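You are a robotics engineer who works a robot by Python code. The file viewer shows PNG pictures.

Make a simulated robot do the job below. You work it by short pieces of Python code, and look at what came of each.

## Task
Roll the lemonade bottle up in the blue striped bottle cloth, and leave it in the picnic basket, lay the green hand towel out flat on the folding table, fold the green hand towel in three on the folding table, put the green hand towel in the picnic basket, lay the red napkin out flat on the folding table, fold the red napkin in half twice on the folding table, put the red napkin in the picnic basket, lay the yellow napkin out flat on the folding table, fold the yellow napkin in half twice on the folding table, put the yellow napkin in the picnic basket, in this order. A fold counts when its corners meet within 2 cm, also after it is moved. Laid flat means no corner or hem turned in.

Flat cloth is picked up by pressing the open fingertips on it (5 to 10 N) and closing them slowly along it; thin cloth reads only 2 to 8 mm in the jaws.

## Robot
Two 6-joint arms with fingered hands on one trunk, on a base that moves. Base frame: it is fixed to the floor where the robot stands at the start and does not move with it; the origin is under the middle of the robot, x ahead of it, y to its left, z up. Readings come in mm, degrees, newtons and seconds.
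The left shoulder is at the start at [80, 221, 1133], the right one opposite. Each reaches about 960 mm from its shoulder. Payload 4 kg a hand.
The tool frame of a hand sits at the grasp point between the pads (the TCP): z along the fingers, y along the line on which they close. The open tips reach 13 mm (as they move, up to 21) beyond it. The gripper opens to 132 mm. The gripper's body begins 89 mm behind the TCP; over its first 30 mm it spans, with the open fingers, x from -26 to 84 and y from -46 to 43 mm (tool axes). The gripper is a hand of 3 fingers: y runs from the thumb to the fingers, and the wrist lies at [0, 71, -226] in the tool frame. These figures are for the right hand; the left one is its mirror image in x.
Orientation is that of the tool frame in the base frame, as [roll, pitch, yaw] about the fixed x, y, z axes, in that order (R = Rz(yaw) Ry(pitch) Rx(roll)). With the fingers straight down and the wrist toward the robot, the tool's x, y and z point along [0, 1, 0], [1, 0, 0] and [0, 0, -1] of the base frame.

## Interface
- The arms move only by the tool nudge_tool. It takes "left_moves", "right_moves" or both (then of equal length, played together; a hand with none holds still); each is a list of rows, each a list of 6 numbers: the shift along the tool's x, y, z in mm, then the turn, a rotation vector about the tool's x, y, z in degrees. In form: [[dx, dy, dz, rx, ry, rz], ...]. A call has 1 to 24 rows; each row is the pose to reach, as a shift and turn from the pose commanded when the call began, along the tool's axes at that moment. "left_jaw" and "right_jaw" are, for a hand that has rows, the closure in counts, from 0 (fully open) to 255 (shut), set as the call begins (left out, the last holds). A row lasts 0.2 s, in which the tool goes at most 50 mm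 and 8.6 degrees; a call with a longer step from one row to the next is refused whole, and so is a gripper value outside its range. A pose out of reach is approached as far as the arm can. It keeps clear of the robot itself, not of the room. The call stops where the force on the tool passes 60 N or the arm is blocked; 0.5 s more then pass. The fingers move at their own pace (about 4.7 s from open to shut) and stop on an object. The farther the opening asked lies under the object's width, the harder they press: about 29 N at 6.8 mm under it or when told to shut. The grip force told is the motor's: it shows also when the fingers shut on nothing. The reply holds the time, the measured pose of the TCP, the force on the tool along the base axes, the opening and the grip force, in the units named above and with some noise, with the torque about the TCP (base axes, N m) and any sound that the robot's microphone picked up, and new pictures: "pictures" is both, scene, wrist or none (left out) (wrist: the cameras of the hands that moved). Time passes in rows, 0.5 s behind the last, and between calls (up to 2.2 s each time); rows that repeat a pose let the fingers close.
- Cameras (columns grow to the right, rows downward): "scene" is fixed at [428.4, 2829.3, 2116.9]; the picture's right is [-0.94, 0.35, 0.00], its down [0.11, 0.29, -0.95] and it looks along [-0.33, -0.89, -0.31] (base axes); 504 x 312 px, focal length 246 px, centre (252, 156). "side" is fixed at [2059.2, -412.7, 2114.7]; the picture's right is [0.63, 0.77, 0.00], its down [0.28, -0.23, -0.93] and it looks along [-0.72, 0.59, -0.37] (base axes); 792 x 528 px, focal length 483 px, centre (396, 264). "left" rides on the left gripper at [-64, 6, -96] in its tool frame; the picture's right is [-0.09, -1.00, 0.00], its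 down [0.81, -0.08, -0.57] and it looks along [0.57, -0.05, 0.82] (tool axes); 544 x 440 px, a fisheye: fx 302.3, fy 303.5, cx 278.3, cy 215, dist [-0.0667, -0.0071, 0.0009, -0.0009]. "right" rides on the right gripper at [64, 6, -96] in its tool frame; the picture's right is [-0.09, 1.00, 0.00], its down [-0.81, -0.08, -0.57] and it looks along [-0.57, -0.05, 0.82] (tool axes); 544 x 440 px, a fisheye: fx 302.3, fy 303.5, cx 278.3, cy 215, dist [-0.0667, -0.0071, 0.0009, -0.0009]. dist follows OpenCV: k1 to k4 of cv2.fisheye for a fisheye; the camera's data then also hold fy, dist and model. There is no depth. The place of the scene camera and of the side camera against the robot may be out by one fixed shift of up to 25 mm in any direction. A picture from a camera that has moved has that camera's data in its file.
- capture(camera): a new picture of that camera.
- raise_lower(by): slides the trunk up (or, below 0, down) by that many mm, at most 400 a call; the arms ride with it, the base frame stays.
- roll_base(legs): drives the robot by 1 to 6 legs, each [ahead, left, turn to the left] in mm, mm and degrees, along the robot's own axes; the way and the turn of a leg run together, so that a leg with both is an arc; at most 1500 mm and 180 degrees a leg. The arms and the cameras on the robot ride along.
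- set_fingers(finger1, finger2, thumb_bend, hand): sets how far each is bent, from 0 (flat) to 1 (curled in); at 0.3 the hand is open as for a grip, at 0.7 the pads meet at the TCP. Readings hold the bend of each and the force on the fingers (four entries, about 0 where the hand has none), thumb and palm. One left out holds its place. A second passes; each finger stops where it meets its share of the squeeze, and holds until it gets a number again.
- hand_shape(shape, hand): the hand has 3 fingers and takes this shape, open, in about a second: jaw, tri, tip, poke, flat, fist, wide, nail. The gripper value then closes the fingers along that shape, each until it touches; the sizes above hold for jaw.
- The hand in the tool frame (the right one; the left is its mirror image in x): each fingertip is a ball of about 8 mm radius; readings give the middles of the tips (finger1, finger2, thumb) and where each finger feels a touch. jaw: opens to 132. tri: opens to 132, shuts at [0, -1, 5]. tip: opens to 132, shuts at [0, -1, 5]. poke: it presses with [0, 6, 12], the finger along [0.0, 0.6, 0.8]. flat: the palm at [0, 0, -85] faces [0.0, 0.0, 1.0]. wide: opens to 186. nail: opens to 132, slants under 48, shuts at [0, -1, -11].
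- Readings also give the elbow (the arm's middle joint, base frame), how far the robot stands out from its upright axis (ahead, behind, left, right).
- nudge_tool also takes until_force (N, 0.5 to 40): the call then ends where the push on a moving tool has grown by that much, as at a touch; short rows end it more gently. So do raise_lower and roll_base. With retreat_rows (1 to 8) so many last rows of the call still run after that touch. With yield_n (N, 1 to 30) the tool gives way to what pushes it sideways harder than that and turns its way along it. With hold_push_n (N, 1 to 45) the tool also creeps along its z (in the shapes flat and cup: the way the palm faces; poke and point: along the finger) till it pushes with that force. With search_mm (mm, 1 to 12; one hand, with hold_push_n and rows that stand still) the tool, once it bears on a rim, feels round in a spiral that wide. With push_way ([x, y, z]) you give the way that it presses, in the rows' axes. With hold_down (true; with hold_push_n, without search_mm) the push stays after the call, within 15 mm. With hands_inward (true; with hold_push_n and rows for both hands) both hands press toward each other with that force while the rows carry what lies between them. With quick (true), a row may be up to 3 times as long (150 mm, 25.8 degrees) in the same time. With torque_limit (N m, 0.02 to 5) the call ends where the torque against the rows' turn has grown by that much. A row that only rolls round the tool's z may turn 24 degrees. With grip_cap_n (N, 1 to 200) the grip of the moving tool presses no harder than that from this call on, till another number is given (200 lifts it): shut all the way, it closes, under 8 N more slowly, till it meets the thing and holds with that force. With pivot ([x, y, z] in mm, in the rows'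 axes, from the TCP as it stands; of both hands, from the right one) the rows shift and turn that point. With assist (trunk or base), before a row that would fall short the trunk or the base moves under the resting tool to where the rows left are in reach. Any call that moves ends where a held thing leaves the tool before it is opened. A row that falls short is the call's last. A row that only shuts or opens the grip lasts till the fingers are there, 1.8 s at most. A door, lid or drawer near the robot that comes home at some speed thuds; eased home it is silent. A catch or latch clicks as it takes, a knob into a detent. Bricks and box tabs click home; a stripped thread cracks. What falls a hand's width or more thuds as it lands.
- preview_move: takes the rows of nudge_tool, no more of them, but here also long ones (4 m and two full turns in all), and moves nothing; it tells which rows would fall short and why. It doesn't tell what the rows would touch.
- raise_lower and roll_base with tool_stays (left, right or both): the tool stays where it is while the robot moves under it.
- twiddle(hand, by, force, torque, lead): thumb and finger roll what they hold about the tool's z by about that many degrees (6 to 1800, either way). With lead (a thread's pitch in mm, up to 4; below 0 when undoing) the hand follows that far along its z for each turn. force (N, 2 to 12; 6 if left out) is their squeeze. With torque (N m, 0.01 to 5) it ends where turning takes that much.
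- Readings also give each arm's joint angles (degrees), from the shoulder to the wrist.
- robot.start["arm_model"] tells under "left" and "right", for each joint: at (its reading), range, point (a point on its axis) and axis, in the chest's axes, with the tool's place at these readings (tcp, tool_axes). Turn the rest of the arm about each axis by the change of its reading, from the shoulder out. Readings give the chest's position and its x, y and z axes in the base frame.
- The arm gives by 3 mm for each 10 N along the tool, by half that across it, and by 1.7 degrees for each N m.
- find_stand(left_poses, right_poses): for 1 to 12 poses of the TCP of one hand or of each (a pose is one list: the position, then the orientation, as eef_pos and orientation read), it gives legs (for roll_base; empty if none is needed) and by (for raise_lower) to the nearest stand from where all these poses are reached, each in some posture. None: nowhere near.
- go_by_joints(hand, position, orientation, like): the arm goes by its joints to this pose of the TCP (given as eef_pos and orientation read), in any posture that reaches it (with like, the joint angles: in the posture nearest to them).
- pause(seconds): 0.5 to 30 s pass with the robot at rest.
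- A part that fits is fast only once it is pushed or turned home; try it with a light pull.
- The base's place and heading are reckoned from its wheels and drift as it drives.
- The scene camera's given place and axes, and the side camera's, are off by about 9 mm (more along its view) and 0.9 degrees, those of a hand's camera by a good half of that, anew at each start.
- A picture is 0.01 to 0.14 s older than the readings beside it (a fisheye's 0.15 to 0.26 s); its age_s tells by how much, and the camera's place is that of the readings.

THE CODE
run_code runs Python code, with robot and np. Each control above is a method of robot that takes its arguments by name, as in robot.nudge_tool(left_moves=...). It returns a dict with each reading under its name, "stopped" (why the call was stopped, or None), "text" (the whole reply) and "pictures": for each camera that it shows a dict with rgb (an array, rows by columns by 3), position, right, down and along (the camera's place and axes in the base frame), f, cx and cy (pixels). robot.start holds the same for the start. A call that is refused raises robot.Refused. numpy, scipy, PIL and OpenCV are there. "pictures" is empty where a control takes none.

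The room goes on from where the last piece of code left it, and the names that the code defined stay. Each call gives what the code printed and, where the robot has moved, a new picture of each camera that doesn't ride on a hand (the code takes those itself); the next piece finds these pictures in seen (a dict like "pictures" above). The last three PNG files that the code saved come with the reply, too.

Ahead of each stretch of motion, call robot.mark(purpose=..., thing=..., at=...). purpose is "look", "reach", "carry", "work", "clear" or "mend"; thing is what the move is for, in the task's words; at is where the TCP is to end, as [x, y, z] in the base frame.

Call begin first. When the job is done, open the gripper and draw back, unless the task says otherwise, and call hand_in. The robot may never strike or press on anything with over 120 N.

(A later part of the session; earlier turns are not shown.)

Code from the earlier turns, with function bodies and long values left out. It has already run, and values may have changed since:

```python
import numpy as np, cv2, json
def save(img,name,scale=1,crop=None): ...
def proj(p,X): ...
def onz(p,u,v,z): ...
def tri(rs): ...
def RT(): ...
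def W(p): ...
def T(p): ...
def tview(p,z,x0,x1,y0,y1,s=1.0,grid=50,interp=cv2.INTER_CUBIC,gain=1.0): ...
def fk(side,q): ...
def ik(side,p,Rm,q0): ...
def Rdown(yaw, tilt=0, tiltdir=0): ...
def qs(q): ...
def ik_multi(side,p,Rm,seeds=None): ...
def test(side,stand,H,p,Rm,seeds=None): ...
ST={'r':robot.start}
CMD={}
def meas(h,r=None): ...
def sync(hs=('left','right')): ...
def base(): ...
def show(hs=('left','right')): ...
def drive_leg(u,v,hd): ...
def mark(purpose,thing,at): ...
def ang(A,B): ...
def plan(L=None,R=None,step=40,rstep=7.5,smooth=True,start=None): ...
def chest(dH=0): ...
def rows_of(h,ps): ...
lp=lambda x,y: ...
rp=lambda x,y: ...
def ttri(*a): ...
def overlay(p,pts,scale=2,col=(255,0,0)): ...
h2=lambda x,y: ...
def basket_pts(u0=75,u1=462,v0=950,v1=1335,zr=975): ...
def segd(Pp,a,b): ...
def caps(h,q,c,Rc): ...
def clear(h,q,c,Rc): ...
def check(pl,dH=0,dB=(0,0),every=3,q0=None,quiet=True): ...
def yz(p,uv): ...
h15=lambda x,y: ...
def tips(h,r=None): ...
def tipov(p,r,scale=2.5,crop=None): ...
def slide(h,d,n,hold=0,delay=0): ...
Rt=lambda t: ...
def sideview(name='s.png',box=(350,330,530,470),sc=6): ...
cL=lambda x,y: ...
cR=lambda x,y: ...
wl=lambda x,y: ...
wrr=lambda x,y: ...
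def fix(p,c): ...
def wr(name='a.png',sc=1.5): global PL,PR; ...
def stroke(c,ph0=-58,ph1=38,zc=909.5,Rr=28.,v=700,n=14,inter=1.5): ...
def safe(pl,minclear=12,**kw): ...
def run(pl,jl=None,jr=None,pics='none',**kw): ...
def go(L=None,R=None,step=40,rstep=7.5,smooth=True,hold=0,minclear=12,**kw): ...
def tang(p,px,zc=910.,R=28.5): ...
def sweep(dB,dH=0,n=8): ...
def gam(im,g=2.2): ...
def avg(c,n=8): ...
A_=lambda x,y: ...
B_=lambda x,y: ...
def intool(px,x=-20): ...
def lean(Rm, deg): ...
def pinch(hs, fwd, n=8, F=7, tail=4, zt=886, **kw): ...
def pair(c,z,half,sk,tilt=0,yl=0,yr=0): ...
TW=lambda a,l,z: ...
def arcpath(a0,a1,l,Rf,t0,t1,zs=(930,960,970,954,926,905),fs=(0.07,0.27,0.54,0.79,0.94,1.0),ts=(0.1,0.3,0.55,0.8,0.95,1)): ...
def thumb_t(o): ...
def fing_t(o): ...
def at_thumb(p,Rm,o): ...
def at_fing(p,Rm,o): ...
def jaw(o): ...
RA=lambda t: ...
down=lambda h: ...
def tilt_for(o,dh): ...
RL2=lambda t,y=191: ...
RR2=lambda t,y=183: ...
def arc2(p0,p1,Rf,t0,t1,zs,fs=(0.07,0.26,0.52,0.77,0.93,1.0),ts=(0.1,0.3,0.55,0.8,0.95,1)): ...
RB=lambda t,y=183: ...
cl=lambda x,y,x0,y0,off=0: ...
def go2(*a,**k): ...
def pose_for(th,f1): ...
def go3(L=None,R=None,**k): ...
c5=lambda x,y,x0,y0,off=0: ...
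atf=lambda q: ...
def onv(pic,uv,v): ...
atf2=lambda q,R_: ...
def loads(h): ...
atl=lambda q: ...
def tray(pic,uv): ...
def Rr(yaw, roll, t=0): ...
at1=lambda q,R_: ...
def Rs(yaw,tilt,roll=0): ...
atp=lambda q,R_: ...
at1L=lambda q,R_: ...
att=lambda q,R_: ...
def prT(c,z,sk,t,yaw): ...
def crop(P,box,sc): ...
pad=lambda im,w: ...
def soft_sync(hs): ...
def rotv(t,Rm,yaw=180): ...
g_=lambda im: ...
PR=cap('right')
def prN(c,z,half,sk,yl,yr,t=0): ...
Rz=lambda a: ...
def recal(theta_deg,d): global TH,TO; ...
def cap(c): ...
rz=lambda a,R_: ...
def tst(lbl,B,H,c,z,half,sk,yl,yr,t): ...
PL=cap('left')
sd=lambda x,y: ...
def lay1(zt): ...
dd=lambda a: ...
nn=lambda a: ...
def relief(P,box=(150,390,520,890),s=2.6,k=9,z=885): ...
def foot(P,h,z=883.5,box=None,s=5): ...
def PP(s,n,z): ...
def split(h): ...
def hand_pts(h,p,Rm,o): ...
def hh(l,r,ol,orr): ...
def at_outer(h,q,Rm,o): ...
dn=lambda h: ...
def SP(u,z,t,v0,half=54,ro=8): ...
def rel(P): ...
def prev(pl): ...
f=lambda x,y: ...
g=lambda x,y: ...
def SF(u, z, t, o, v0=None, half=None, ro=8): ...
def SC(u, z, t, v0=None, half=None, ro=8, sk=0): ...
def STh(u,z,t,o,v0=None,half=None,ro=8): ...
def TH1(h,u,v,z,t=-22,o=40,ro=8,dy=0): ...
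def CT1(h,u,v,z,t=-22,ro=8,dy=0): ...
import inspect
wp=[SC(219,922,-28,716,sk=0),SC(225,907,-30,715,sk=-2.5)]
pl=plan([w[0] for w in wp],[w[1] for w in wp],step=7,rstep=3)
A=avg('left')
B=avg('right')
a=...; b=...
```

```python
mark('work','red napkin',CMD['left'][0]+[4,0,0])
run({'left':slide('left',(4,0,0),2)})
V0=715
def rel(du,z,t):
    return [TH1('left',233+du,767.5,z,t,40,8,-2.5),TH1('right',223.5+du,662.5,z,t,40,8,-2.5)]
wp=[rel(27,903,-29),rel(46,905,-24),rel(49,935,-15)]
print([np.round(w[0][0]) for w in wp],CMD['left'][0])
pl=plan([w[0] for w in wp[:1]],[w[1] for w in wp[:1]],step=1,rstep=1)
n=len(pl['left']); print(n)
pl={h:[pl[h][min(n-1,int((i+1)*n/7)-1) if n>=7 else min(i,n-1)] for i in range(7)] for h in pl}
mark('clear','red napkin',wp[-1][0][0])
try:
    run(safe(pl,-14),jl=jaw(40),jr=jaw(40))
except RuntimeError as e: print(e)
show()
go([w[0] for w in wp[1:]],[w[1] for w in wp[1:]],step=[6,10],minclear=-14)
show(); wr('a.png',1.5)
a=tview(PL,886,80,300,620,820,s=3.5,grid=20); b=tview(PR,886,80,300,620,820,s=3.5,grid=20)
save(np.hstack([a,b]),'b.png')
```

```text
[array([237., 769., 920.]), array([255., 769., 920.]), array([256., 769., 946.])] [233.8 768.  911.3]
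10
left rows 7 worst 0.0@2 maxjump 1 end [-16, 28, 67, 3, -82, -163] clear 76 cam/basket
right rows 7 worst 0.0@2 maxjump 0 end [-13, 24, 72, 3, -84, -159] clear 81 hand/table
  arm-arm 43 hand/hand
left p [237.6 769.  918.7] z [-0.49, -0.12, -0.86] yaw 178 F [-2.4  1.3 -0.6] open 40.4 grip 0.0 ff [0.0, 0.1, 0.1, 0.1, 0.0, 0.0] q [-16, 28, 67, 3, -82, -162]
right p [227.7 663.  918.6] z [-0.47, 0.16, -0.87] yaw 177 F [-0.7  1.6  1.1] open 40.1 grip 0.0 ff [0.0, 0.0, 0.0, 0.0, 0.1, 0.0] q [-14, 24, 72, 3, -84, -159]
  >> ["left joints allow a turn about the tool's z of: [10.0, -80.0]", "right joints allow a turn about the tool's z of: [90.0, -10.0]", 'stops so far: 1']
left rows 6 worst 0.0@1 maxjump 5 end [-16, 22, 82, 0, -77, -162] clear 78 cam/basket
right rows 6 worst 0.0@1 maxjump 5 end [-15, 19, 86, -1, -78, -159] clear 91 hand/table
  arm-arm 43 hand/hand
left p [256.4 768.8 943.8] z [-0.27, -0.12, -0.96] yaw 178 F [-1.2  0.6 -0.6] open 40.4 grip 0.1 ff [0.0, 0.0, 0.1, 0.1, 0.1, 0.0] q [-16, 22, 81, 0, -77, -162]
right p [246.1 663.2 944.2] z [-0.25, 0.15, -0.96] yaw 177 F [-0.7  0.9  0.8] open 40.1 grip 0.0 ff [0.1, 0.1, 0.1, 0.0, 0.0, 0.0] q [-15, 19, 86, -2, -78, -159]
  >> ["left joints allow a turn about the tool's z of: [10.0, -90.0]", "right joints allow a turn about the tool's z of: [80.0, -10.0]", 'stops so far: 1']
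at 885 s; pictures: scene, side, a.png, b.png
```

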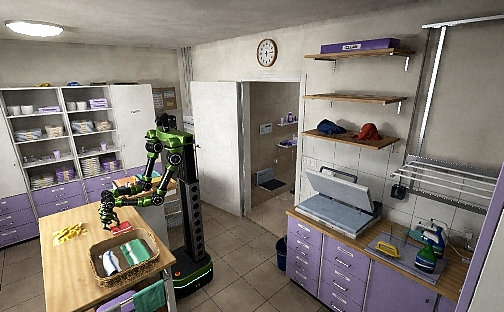

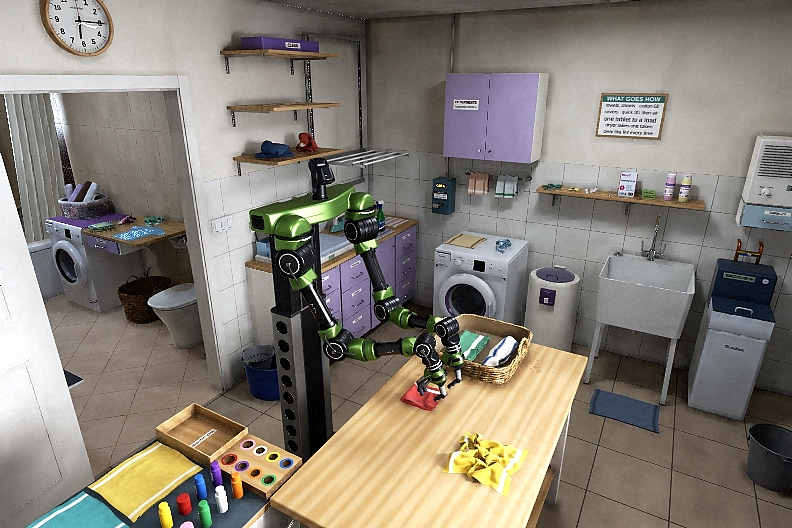

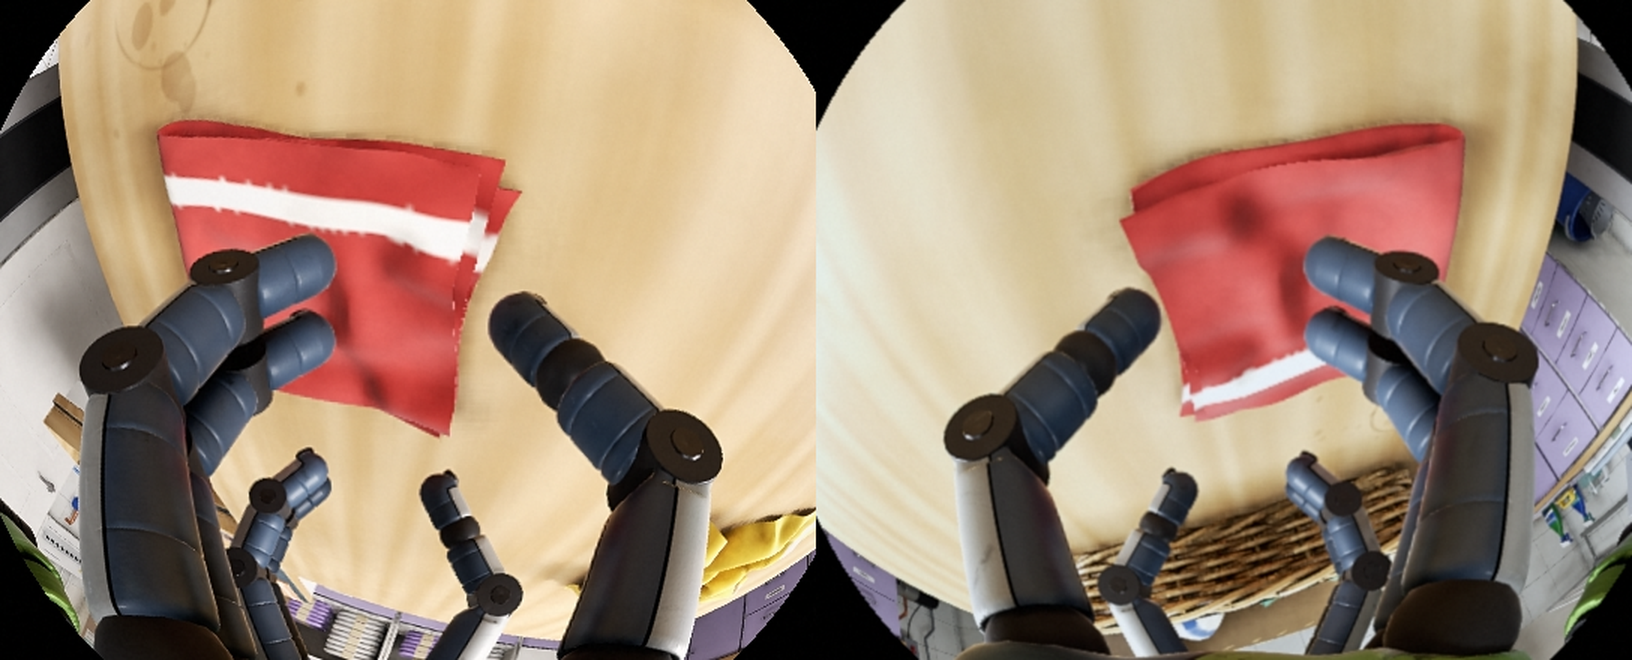

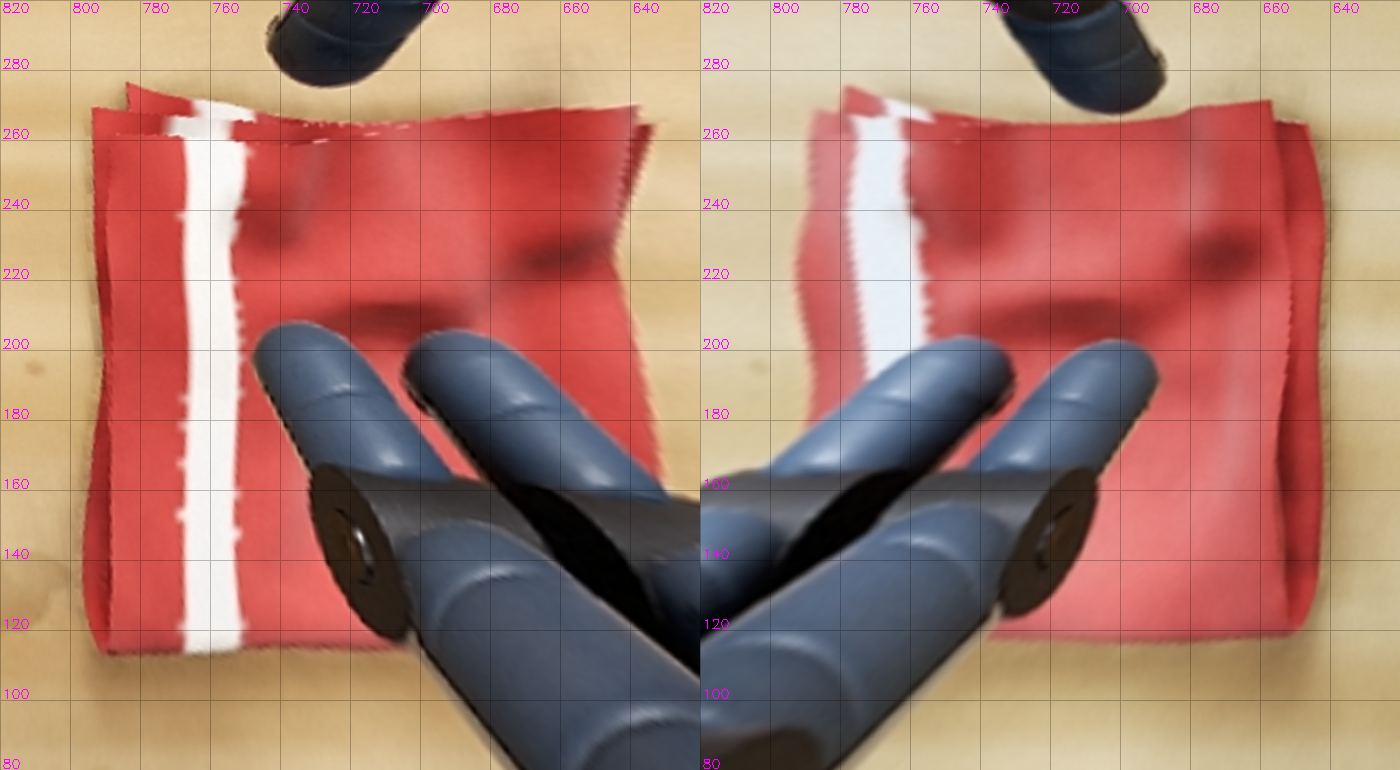

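```python
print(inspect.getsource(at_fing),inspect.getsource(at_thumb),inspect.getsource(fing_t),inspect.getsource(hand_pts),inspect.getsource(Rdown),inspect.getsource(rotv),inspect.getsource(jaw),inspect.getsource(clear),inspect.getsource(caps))
print(base(), chest())
o=90
R0=Rdown(180,0,0)
print(R0, fing_t(o))
def dragpl(h,p0,R0,p1,dyaw,n,e0=0.0,e1=0.85):
    out=[]
    for i in range(1,n+1):
        s=i/n; a=np.clip((s-e0)/(e1-e0),0,1)
        out.append((np.array(p0,float)+(np.array(p1,float)-p0)*s,Rz(np.radians(dyaw*a))@R0))
    return out
p0=np.array([193,730,905.]); p1=np.array([29,715,905.])
Rw=rotv(35,Rr(180,8))
pl=plan([((215,745,940),Rr(180,-3)),((193,730,922),R0)],[((200,610,975),rotv(0,Rr(180,8))),((40,530,985),Rw)],step=30)
q=check(pl)
pl2={'left':dragpl('left',p0,R0,p1,90,22)}
check(pl2,q0=q,quiet=False)
```

```text
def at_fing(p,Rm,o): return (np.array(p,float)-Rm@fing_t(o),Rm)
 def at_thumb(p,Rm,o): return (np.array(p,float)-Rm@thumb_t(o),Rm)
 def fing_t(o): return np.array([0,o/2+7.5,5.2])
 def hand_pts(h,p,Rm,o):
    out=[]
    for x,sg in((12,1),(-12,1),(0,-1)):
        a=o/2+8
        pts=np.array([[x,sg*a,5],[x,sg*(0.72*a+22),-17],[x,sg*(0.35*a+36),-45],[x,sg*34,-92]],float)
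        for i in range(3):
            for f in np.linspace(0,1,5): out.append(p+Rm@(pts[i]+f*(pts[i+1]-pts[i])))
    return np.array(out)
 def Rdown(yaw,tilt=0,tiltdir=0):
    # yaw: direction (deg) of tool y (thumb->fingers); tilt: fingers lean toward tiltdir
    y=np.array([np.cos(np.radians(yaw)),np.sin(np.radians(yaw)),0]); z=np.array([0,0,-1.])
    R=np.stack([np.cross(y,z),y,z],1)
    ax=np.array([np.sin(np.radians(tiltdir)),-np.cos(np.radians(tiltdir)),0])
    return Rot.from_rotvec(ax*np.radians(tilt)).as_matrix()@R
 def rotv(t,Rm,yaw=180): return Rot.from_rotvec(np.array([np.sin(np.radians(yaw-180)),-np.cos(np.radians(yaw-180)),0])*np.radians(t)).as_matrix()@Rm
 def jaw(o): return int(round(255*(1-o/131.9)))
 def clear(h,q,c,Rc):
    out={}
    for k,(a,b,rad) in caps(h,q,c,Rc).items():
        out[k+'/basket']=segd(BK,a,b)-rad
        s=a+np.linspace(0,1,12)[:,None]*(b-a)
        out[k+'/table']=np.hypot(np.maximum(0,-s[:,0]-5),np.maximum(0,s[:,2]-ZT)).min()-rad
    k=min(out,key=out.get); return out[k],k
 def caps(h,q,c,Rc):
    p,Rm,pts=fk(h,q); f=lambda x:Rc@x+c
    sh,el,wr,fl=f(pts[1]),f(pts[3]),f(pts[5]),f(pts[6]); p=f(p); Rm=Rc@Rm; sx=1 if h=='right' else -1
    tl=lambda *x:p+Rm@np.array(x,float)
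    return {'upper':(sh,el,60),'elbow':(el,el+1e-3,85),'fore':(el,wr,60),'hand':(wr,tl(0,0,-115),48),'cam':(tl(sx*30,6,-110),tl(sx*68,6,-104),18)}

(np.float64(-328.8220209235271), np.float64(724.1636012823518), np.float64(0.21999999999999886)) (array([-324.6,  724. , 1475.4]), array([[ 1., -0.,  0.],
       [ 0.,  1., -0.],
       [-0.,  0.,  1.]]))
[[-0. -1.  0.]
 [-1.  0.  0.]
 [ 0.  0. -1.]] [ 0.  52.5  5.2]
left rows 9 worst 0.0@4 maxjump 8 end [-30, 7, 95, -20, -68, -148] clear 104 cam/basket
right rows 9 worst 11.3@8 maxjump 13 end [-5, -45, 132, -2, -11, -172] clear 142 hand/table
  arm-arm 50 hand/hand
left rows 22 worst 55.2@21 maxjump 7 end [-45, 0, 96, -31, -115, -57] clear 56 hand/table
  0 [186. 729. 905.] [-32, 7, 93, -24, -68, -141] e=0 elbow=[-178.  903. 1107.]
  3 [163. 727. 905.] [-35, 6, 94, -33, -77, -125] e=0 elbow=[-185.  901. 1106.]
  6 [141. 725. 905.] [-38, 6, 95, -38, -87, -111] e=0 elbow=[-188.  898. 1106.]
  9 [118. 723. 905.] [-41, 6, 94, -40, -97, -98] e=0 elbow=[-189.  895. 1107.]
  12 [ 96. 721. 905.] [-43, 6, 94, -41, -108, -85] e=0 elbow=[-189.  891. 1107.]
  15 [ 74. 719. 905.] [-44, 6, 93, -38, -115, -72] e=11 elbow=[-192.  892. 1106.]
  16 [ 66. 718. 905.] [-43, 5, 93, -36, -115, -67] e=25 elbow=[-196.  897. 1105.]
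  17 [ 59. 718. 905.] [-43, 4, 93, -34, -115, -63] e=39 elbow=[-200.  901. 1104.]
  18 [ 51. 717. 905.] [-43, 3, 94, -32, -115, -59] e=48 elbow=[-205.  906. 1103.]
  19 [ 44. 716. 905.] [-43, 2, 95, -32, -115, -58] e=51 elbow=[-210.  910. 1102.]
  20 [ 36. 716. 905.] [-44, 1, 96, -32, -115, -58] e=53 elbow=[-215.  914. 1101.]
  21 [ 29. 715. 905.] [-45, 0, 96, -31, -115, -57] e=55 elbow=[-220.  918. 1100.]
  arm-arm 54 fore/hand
at 885 s; pictures: none, as the robot has not moved
```

```python
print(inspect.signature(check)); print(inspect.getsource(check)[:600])
for H in (1475,1520,1560):
    for y0 in (150,160,170,180):
        out=[]
        q=np.array(ST['r']['left_joint angles'],float); worst=0; j5=0
        for s in np.linspace(0,1,12):
            p=p0+(p1-p0)*s; Rm=Rdown(y0+90*s)
            q,e=ik('left',p-[-324.6,724,H],Rm,q); worst=max(worst,e); j5=min(j5,q[4])
        print('left',H,y0,'worst %.0f'%worst,'j5 %.0f'%j5,qs(q))
for H in (1475,1520):
    for y0 in (80,90,100,110):
        q=np.array(ST['r']['right_joint angles'],float); worst=0; j5=0; q1=None
        for yy in np.linspace(180,y0,8): q,e=ik('right',p0-[-324.6,724,H],Rdown(yy),q)
        q1=q
        for s in np.linspace(0,1,12):
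            p=p0+(p1-p0)*s; Rm=Rdown(y0+90*s)
            q,e=ik('right',p-[-324.6,724,H],Rm,q); worst=max(worst,e); j5=min(j5,q[4])
        print('right',H,y0,'worst %.0f'%worst,'j5 %.0f'%j5,qs(q1),qs(q))
```

```text
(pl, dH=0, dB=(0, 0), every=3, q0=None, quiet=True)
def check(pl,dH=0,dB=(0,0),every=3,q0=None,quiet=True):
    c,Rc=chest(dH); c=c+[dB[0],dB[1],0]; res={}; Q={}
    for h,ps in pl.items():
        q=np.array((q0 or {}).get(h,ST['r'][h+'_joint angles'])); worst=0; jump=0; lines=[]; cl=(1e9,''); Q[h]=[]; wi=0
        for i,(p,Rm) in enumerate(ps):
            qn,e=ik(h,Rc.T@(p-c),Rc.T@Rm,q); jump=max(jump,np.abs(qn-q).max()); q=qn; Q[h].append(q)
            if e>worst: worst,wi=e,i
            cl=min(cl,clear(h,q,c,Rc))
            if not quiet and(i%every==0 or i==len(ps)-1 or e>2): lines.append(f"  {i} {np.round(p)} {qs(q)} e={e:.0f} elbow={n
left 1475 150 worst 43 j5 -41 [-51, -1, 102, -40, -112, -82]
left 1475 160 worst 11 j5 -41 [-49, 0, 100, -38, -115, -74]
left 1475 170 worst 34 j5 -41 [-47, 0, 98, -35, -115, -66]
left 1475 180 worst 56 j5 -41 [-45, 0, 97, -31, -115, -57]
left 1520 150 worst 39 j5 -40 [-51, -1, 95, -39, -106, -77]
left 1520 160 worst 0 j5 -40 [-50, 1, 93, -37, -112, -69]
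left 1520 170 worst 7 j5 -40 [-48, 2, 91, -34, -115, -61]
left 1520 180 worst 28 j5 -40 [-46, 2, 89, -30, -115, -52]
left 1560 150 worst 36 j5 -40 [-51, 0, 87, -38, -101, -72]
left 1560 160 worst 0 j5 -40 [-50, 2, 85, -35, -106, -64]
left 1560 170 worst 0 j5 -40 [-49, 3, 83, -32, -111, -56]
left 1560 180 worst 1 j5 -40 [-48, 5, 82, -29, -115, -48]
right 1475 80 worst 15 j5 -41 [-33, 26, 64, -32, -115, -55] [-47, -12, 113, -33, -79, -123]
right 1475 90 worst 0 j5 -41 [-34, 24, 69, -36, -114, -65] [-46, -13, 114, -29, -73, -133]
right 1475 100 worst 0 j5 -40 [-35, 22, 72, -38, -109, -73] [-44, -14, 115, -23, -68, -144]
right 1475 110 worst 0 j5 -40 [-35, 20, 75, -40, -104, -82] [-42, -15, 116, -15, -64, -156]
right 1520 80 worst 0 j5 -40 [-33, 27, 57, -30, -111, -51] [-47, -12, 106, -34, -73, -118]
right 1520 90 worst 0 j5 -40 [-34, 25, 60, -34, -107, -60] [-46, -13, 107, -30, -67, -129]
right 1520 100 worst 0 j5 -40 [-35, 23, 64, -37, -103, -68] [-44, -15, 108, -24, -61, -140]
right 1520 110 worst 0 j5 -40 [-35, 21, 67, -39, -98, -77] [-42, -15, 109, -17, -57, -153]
at 885 s; pictures: none, as the robot has not moved
```

```python
for H in (1475,1515):
  for ro in (6,10):
    for y0 in (165,170,175,180):
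        q=np.array(ST['r']['left_joint angles'],float); worst=0
        R0=Rz(np.radians(y0-180))@Rr(180,-ro)
        for _ in range(3): q,e=ik('left',p0-[-324.6,724,H],R0,q)
        for s in np.linspace(0,1,12):
            p=p0+(p1-p0)*s; Rm=Rz(np.radians(90*s))@R0
            q,e=ik('left',p-[-324.6,724,H],Rm,q); worst=max(worst,e)
        print('left',H,ro,y0,'worst %.0f'%worst,qs(q))
```

```text
left 1475 6 165 worst 10 [-51, -2, 102, -39, -115, -65]
left 1475 6 170 worst 22 [-50, -2, 101, -37, -115, -61]
left 1475 6 175 worst 34 [-49, -2, 100, -36, -115, -57]
left 1475 6 180 worst 45 [-48, -2, 99, -34, -115, -52]
left 1475 10 165 worst 1 [-53, -3, 104, -41, -115, -62]
left 1475 10 170 worst 14 [-52, -3, 103, -39, -115, -58]
left 1475 10 175 worst 26 [-51, -3, 102, -38, -115, -54]
left 1475 10 180 worst 38 [-50, -3, 101, -36, -115, -49]
left 1515 6 165 worst 0 [-51, -1, 96, -38, -112, -61]
left 1515 6 170 worst 0 [-51, 0, 95, -36, -115, -56]
left 1515 6 175 worst 11 [-50, 0, 94, -34, -115, -52]
left 1515 6 180 worst 21 [-49, 0, 92, -33, -115, -48]
left 1515 10 165 worst 0 [-53, -3, 97, -39, -110, -57]
left 1515 10 170 worst 0 [-53, -2, 96, -38, -113, -53]
left 1515 10 175 worst 4 [-52, -1, 95, -36, -115, -49]
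left 1515 10 180 worst 15 [-51, -1, 94, -34, -115, -45]
at 885 s; pictures: none, as the robot has not moved
```

```python
R0=Rz(np.radians(-15))@Rr(180,-6)
p0=np.array([193,719,905.]); p1=np.array([41,716,905.])
mark('reach','red napkin',(193,719,902))
ST['r']=robot.raise_lower(by=40); sync()
go([((222,745,955),Rz(np.radians(-8))@rotv(-6,Rr(180,-7))),((193,719,915),R0)],[((205,610,1000),rotv(-3,Rr(180,8))),((130,555,995),rotv(10,Rr(180,8)))],step=[30,18],jl=jaw(92),jr=jaw(70),hold=2)
show(); print(tips('left'))
wr('a.png',1.5); save(foot(PL,'left',888,(90,300,620,820),3.5),'b.png')
```

```text
left rows 10 worst 0.0@6 maxjump 4 end [-26, 6, 89, -3, -55, -166] clear 99 hand/table
right rows 10 worst 5.0@8 maxjump 9 end [-5, -17, 123, 2, -56, -172] clear 175 hand/table
  arm-arm 56 hand/hand
Traceback (most recent call last):
  File "code348", line 5, in <module>
    go([((222,745,955),Rz(np.radians(-8))@rotv(-6,Rr(180,-7))),((193,719,915),R0)],[((205,610,1000),rotv(-3,Rr(180,8))),((130,555,995),rotv(10,Rr(180,8)))],step=[30,18],jl=jaw(92),jr=jaw(70),hold=2)
    ~~^^^^^^^^^^^^^^^^^^^^^^^^^^^^^^^^^^^^^^^^^^^^^^^^^^^^^^^^^^^^^^^^^^^^^^^^^^^^^^^^^^^^^^^^^^^^^^^^^^^^^^^^^^^^^^^^^^^^^^^^^^^^^^^^^^^^^^^^^^^^^^^^^^^^^^^^^^^^^^^^^^^^^^^^^^^^^^^^^^^^^^^^^^^^^^^^
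  File "code32", line 33, in go
    return run(safe(pl,minclear),**kw)
               ~~~~^^^^^^^^^^^^^
  File "code32", line 11, in safe
    if float(w[w.index('worst')+1].split('@')[0])>2.5 or float(w[w.index('clear')+1])<minclear or float(w[w.index('maxjump')+1])>28: raise RuntimeError('plan not ok')
                                                                                                                                     ^^^^^^^^^^^^^^^^^^^^^^^^^^^^^^^^^
RuntimeError: plan not ok
at 886 s; pictures: scene, side
```

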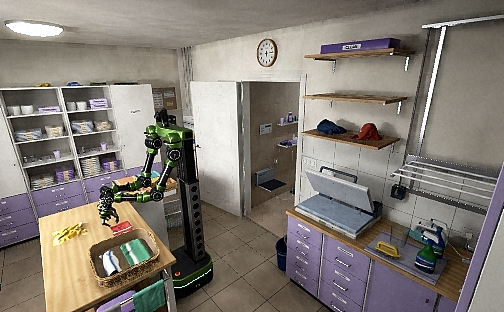

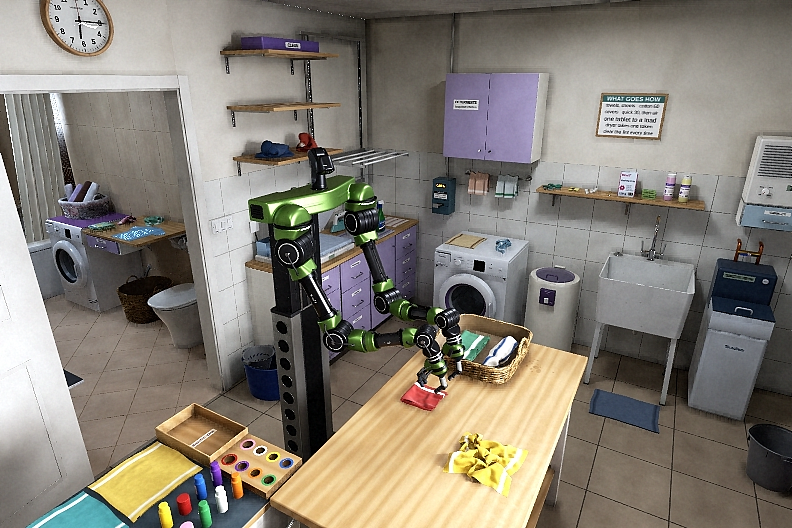

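```python
wr('c.png',1.5)
a=tview(PL,886,80,300,620,820,s=3.5,grid=20); b=tview(PR,886,80,300,620,820,s=3.5,grid=20)
save(np.hstack([a,b]),'c.png')
go([((222,745,955),Rz(np.radians(-8))@rotv(-6,Rr(180,-7))),((193,719,915),R0)],[((205,610,1000),Rz(np.radians(-8))@rotv(-3,Rr(180,8))),((130,565,995),Rz(np.radians(-12))@rotv(10,Rr(180,8)))],step=[30,18],jl=jaw(92),jr=jaw(70),hold=2)
show(); print(tips('left'))
wr('a.png',1.5); save(foot(PL,'left',888,(90,300,620,820),3.5),'b.png')
```

```text
left rows 10 worst 0.0@6 maxjump 4 end [-26, 6, 89, -3, -55, -166] clear 99 hand/table
right rows 10 worst 0.0@1 maxjump 9 end [-11, -17, 123, -14, -57, -152] clear 174 hand/table
  arm-arm 56 hand/hand
left p [193.2 719.  915.5] z [-0.03, -0.1, -0.99] yaw 165 F [-0.5  0.4  0.5] open 91.4 grip 0.1 ff [0.0, 0.0, 0.0, 0.0, 0.0, 0.0] q [-26, 6, 90, -3, -55, -166]
right p [130.  564.  995.4] z [0.2, 0.1, -0.97] yaw 168 F [ 1.3 -0.6 -0.8] open 68.8 grip 0.0 ff [0.1, 0.0, 0.0, 0.0, 0.0, 0.0] q [-11, -17, 123, -14, -57, -152]
  >> ["left joints allow a turn about the tool's z of: [0.0, -120.0]", "right joints allow a turn about the tool's z of: [90.0, -10.0]", 'stops so far: 1']
[[144.1 743.9 908.9]
 [137.4 721.6 911.8]
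 [246.2 704.2 911.4]]
at 888 s; pictures: scene, side, c.png, a.png, b.png
```

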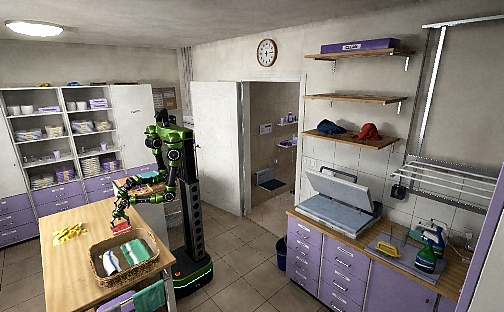

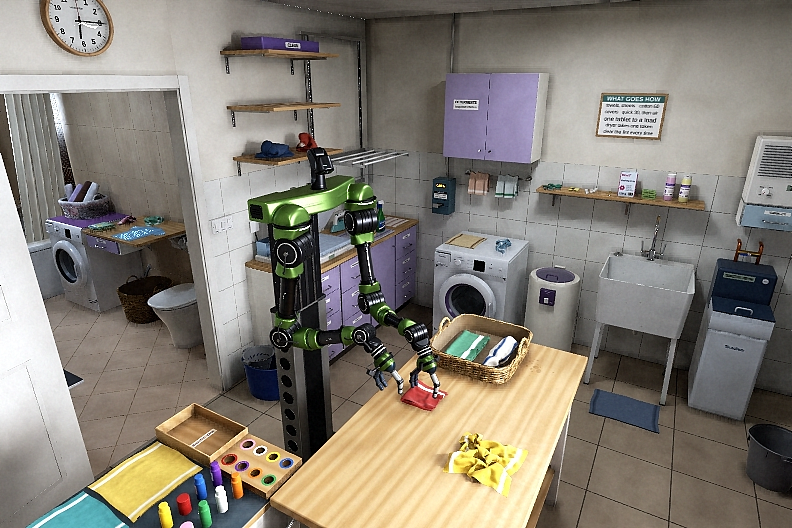

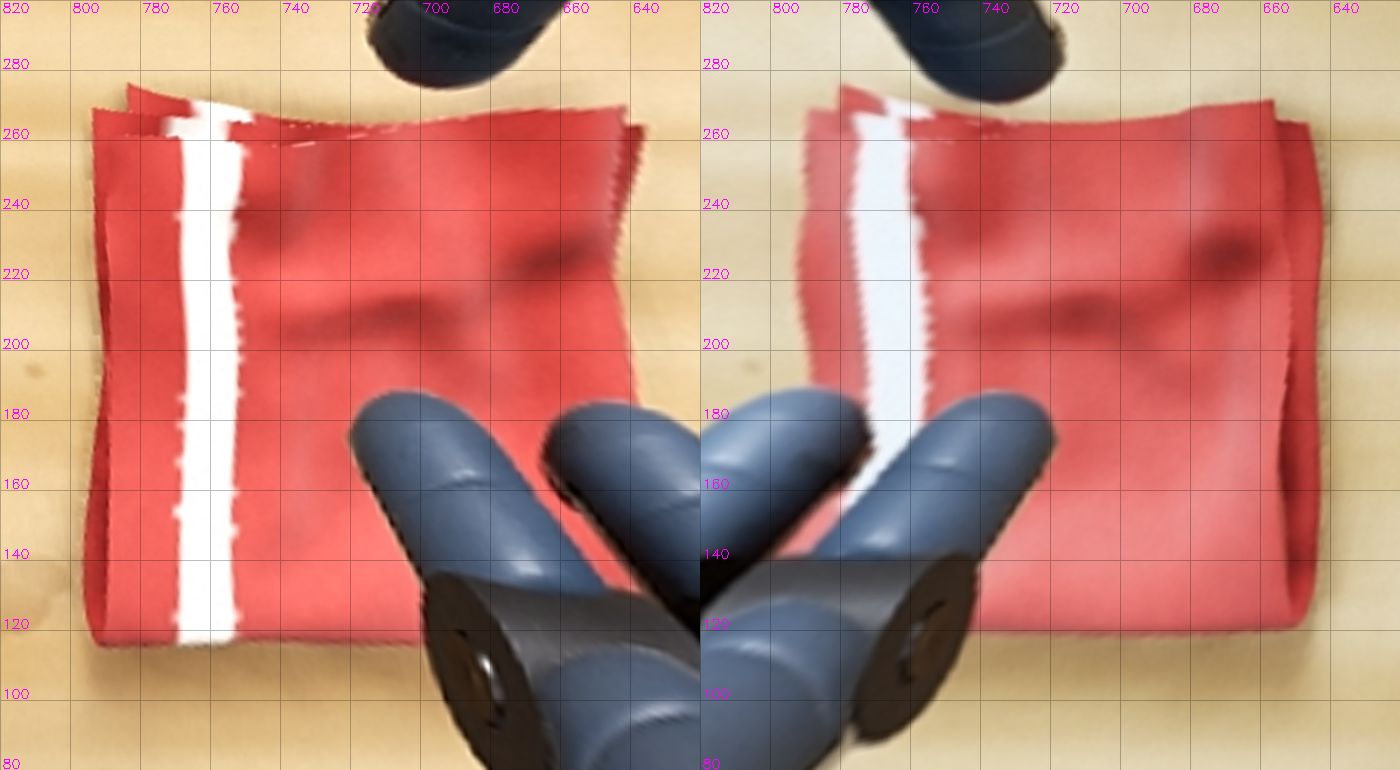

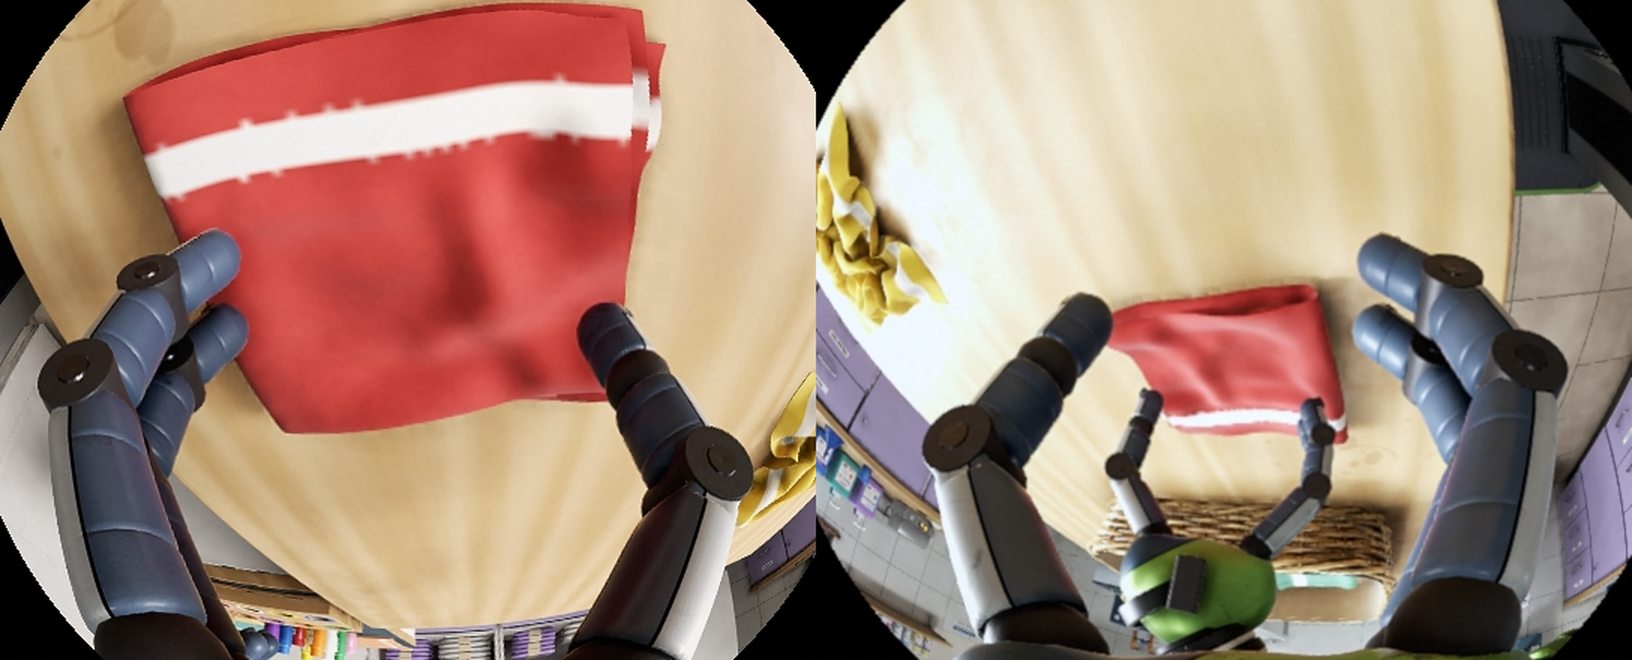

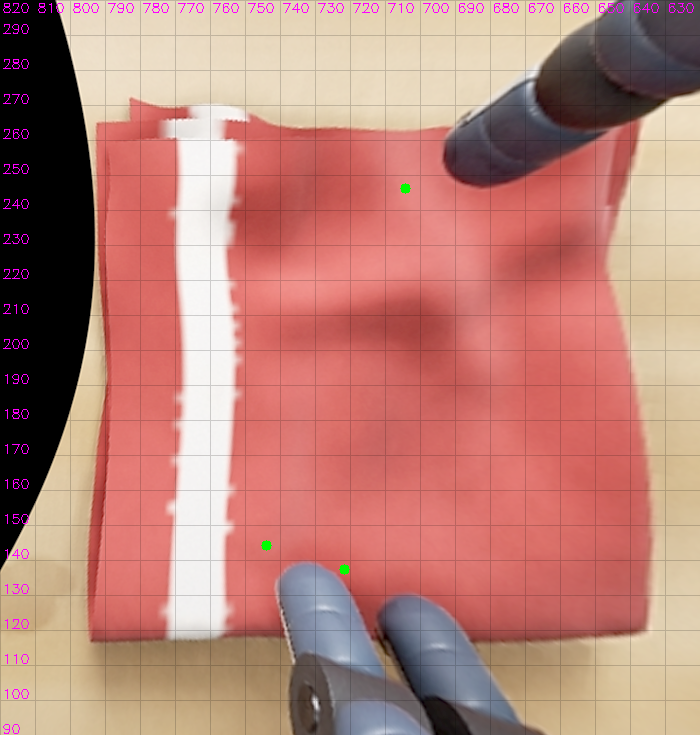

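```python
mark('reach','red napkin',(193,719,898))
run(plan([((193,719,895),R0)],None,step=3),until_force=3)
show(('left',)); print(tips('left'),split('left'))
```

```text
left p [193.4 718.8 896.7] z [-0.03, -0.1, -0.99] yaw 165 F [-0.3  1.2  3.2] open 91.6 grip 0.1 ff [0.0, 0.0, 0.1, 0.0, 0.1, 0.0] q [-26, 6, 86, -3, -52, -166]
  >> ["left joints allow a turn about the tool's z of: [0.0, -130.0]", 'stops so far: 1']
[[144.1 744.2 889.6]
 [137.5 721.4 893. ]
 [246.4 704.  892.6]] {'N': 3.3, 'Nf': 1.6, 'Nt': 1.7, 'Mt': [-0.008, -0.001, -0.021], 'Ft': [-0.8, 0.6, -3.3]}
at 890 s; pictures: scene, side
```

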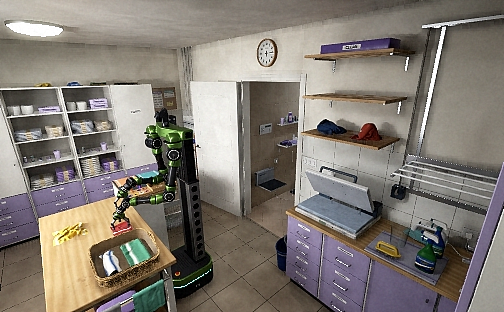

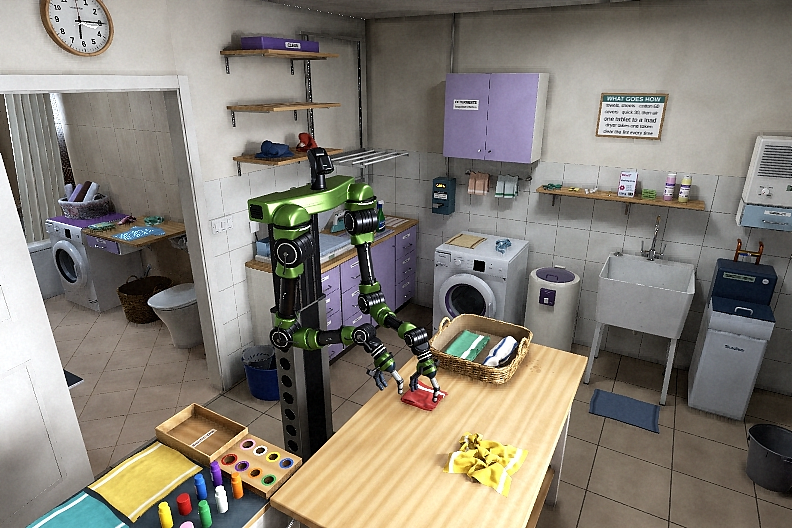

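```python
soft_sync(('left',)); z=CMD['left'][0][2]
p0=np.array([193.2,719,z]); p1=np.array([41,716,z])
full=dragpl('left',p0,R0,p1,90,26)
mark('carry','red napkin',p1)
run(safe({'left':full[:13]},-14),hold_push_n=3.4,push_way=dn('left'))
show(('left',)); print(tips('left'),split('left'))
wr('a.png',1.5); save(foot(PL,'left',888,(0,230,600,830),3.5),'b.png')
```

```text
left rows 13 worst 0.0@11 maxjump 6 end [-41, 1, 92, -38, -80, -97] clear 80 hand/table
  arm-arm 35 fore/hand
left p [116.7 718.4 896.5] z [0.06, -0.09, -0.99] yaw -142 F [1.2 1.2 4.7] open 91.9 grip 0.0 ff [0.0, 0.0, 0.0, 0.0, 0.0, 0.0] q [-40, 1, 92, -38, -80, -97]
  >> ["left joints allow a turn about the tool's z of: [60.0, -60.0]", 'stops so far: 1']
[[ 66.7 694.3 889.6]
 [ 80.9 675.4 893.3]
 [160.5 751.7 892.1]] {'N': 4.7, 'Nf': 5.5, 'Nt': -0.8, 'Mt': [-0.317, -0.063, -0.045], 'Ft': [0.3, -1.7, -4.7]}
at 894 s; pictures: scene, side, a.png, b.png
```

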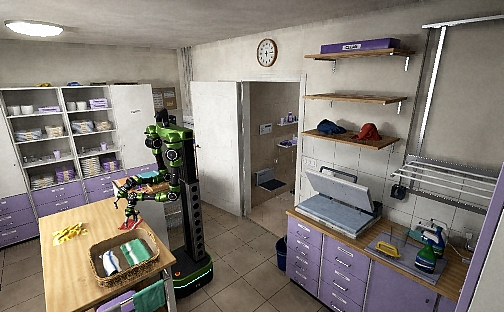

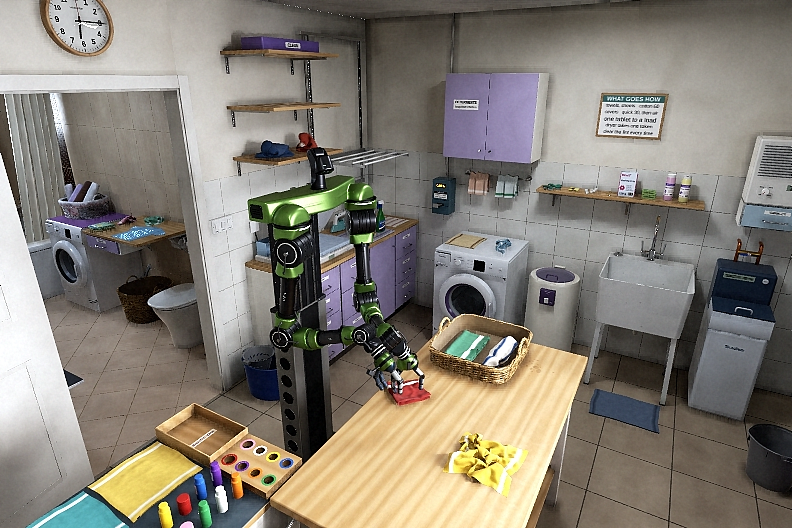

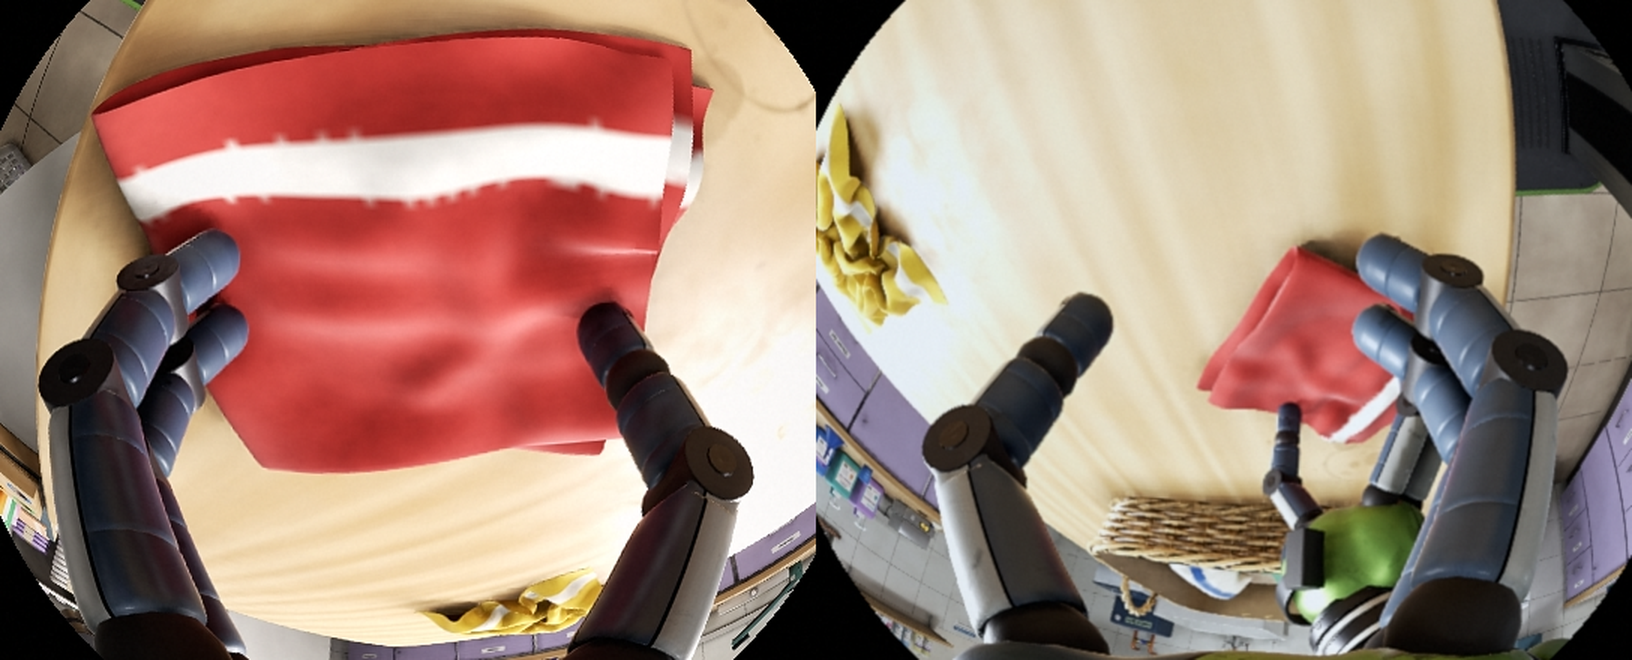

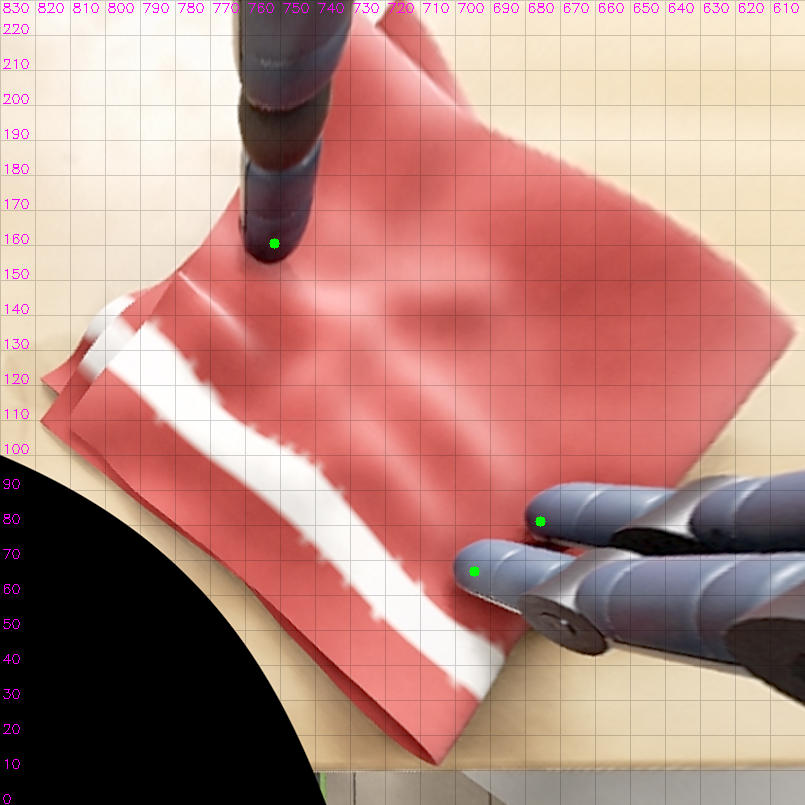

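```python
sync(('right',)); p,Rm=meas('left'); z=p[2]-0.3*3.4
CMD['left']=(np.r_[CMD['left'][0][:2],z],CMD['left'][1])
rest=[(np.r_[a[:2],z],b) for a,b in full[13:]]
run(safe({'left':rest},-14),hold_push_n=3.6,push_way=dn('left'))
show(('left',)); print(tips('left'),split('left'))
wr('a.png',1.5); save(np.hstack([foot(PL,'left',886,(-60,170,600,830),3.3),foot(PR,'left',886,(-60,170,600,830),3.3)]),'b.png')
```

```text
left rows 13 worst 0.0@2 maxjump 4 end [-50, 0, 93, -38, -110, -61] clear 80 hand/table
  arm-arm 5 fore/hand
left p [ 41.8 716.6 896.2] z [0.1, -0.03, -0.99] yaw -105 F [ 0.9 -1.   3. ] open 91.7 grip 0.0 ff [0.0, 0.0, 0.1, 0.0, 0.0, 0.0] q [-50, 0, 93, -38, -110, -61]
  >> ["left joints allow a turn about the tool's z of: [110.0, -10.0]", 'stops so far: 1']
[[ 16.9 666.7 889.8]
 [ 39.4 660.7 892.9]
 [ 56.4 769.6 891.8]] {'N': 2.9, 'Nf': 1.4, 'Nt': 1.5, 'Mt': [-0.006, -0.052, -0.061], 'Ft': [1.4, 0.8, -2.9]}
at 897 s; pictures: scene, side, a.png, b.png
```

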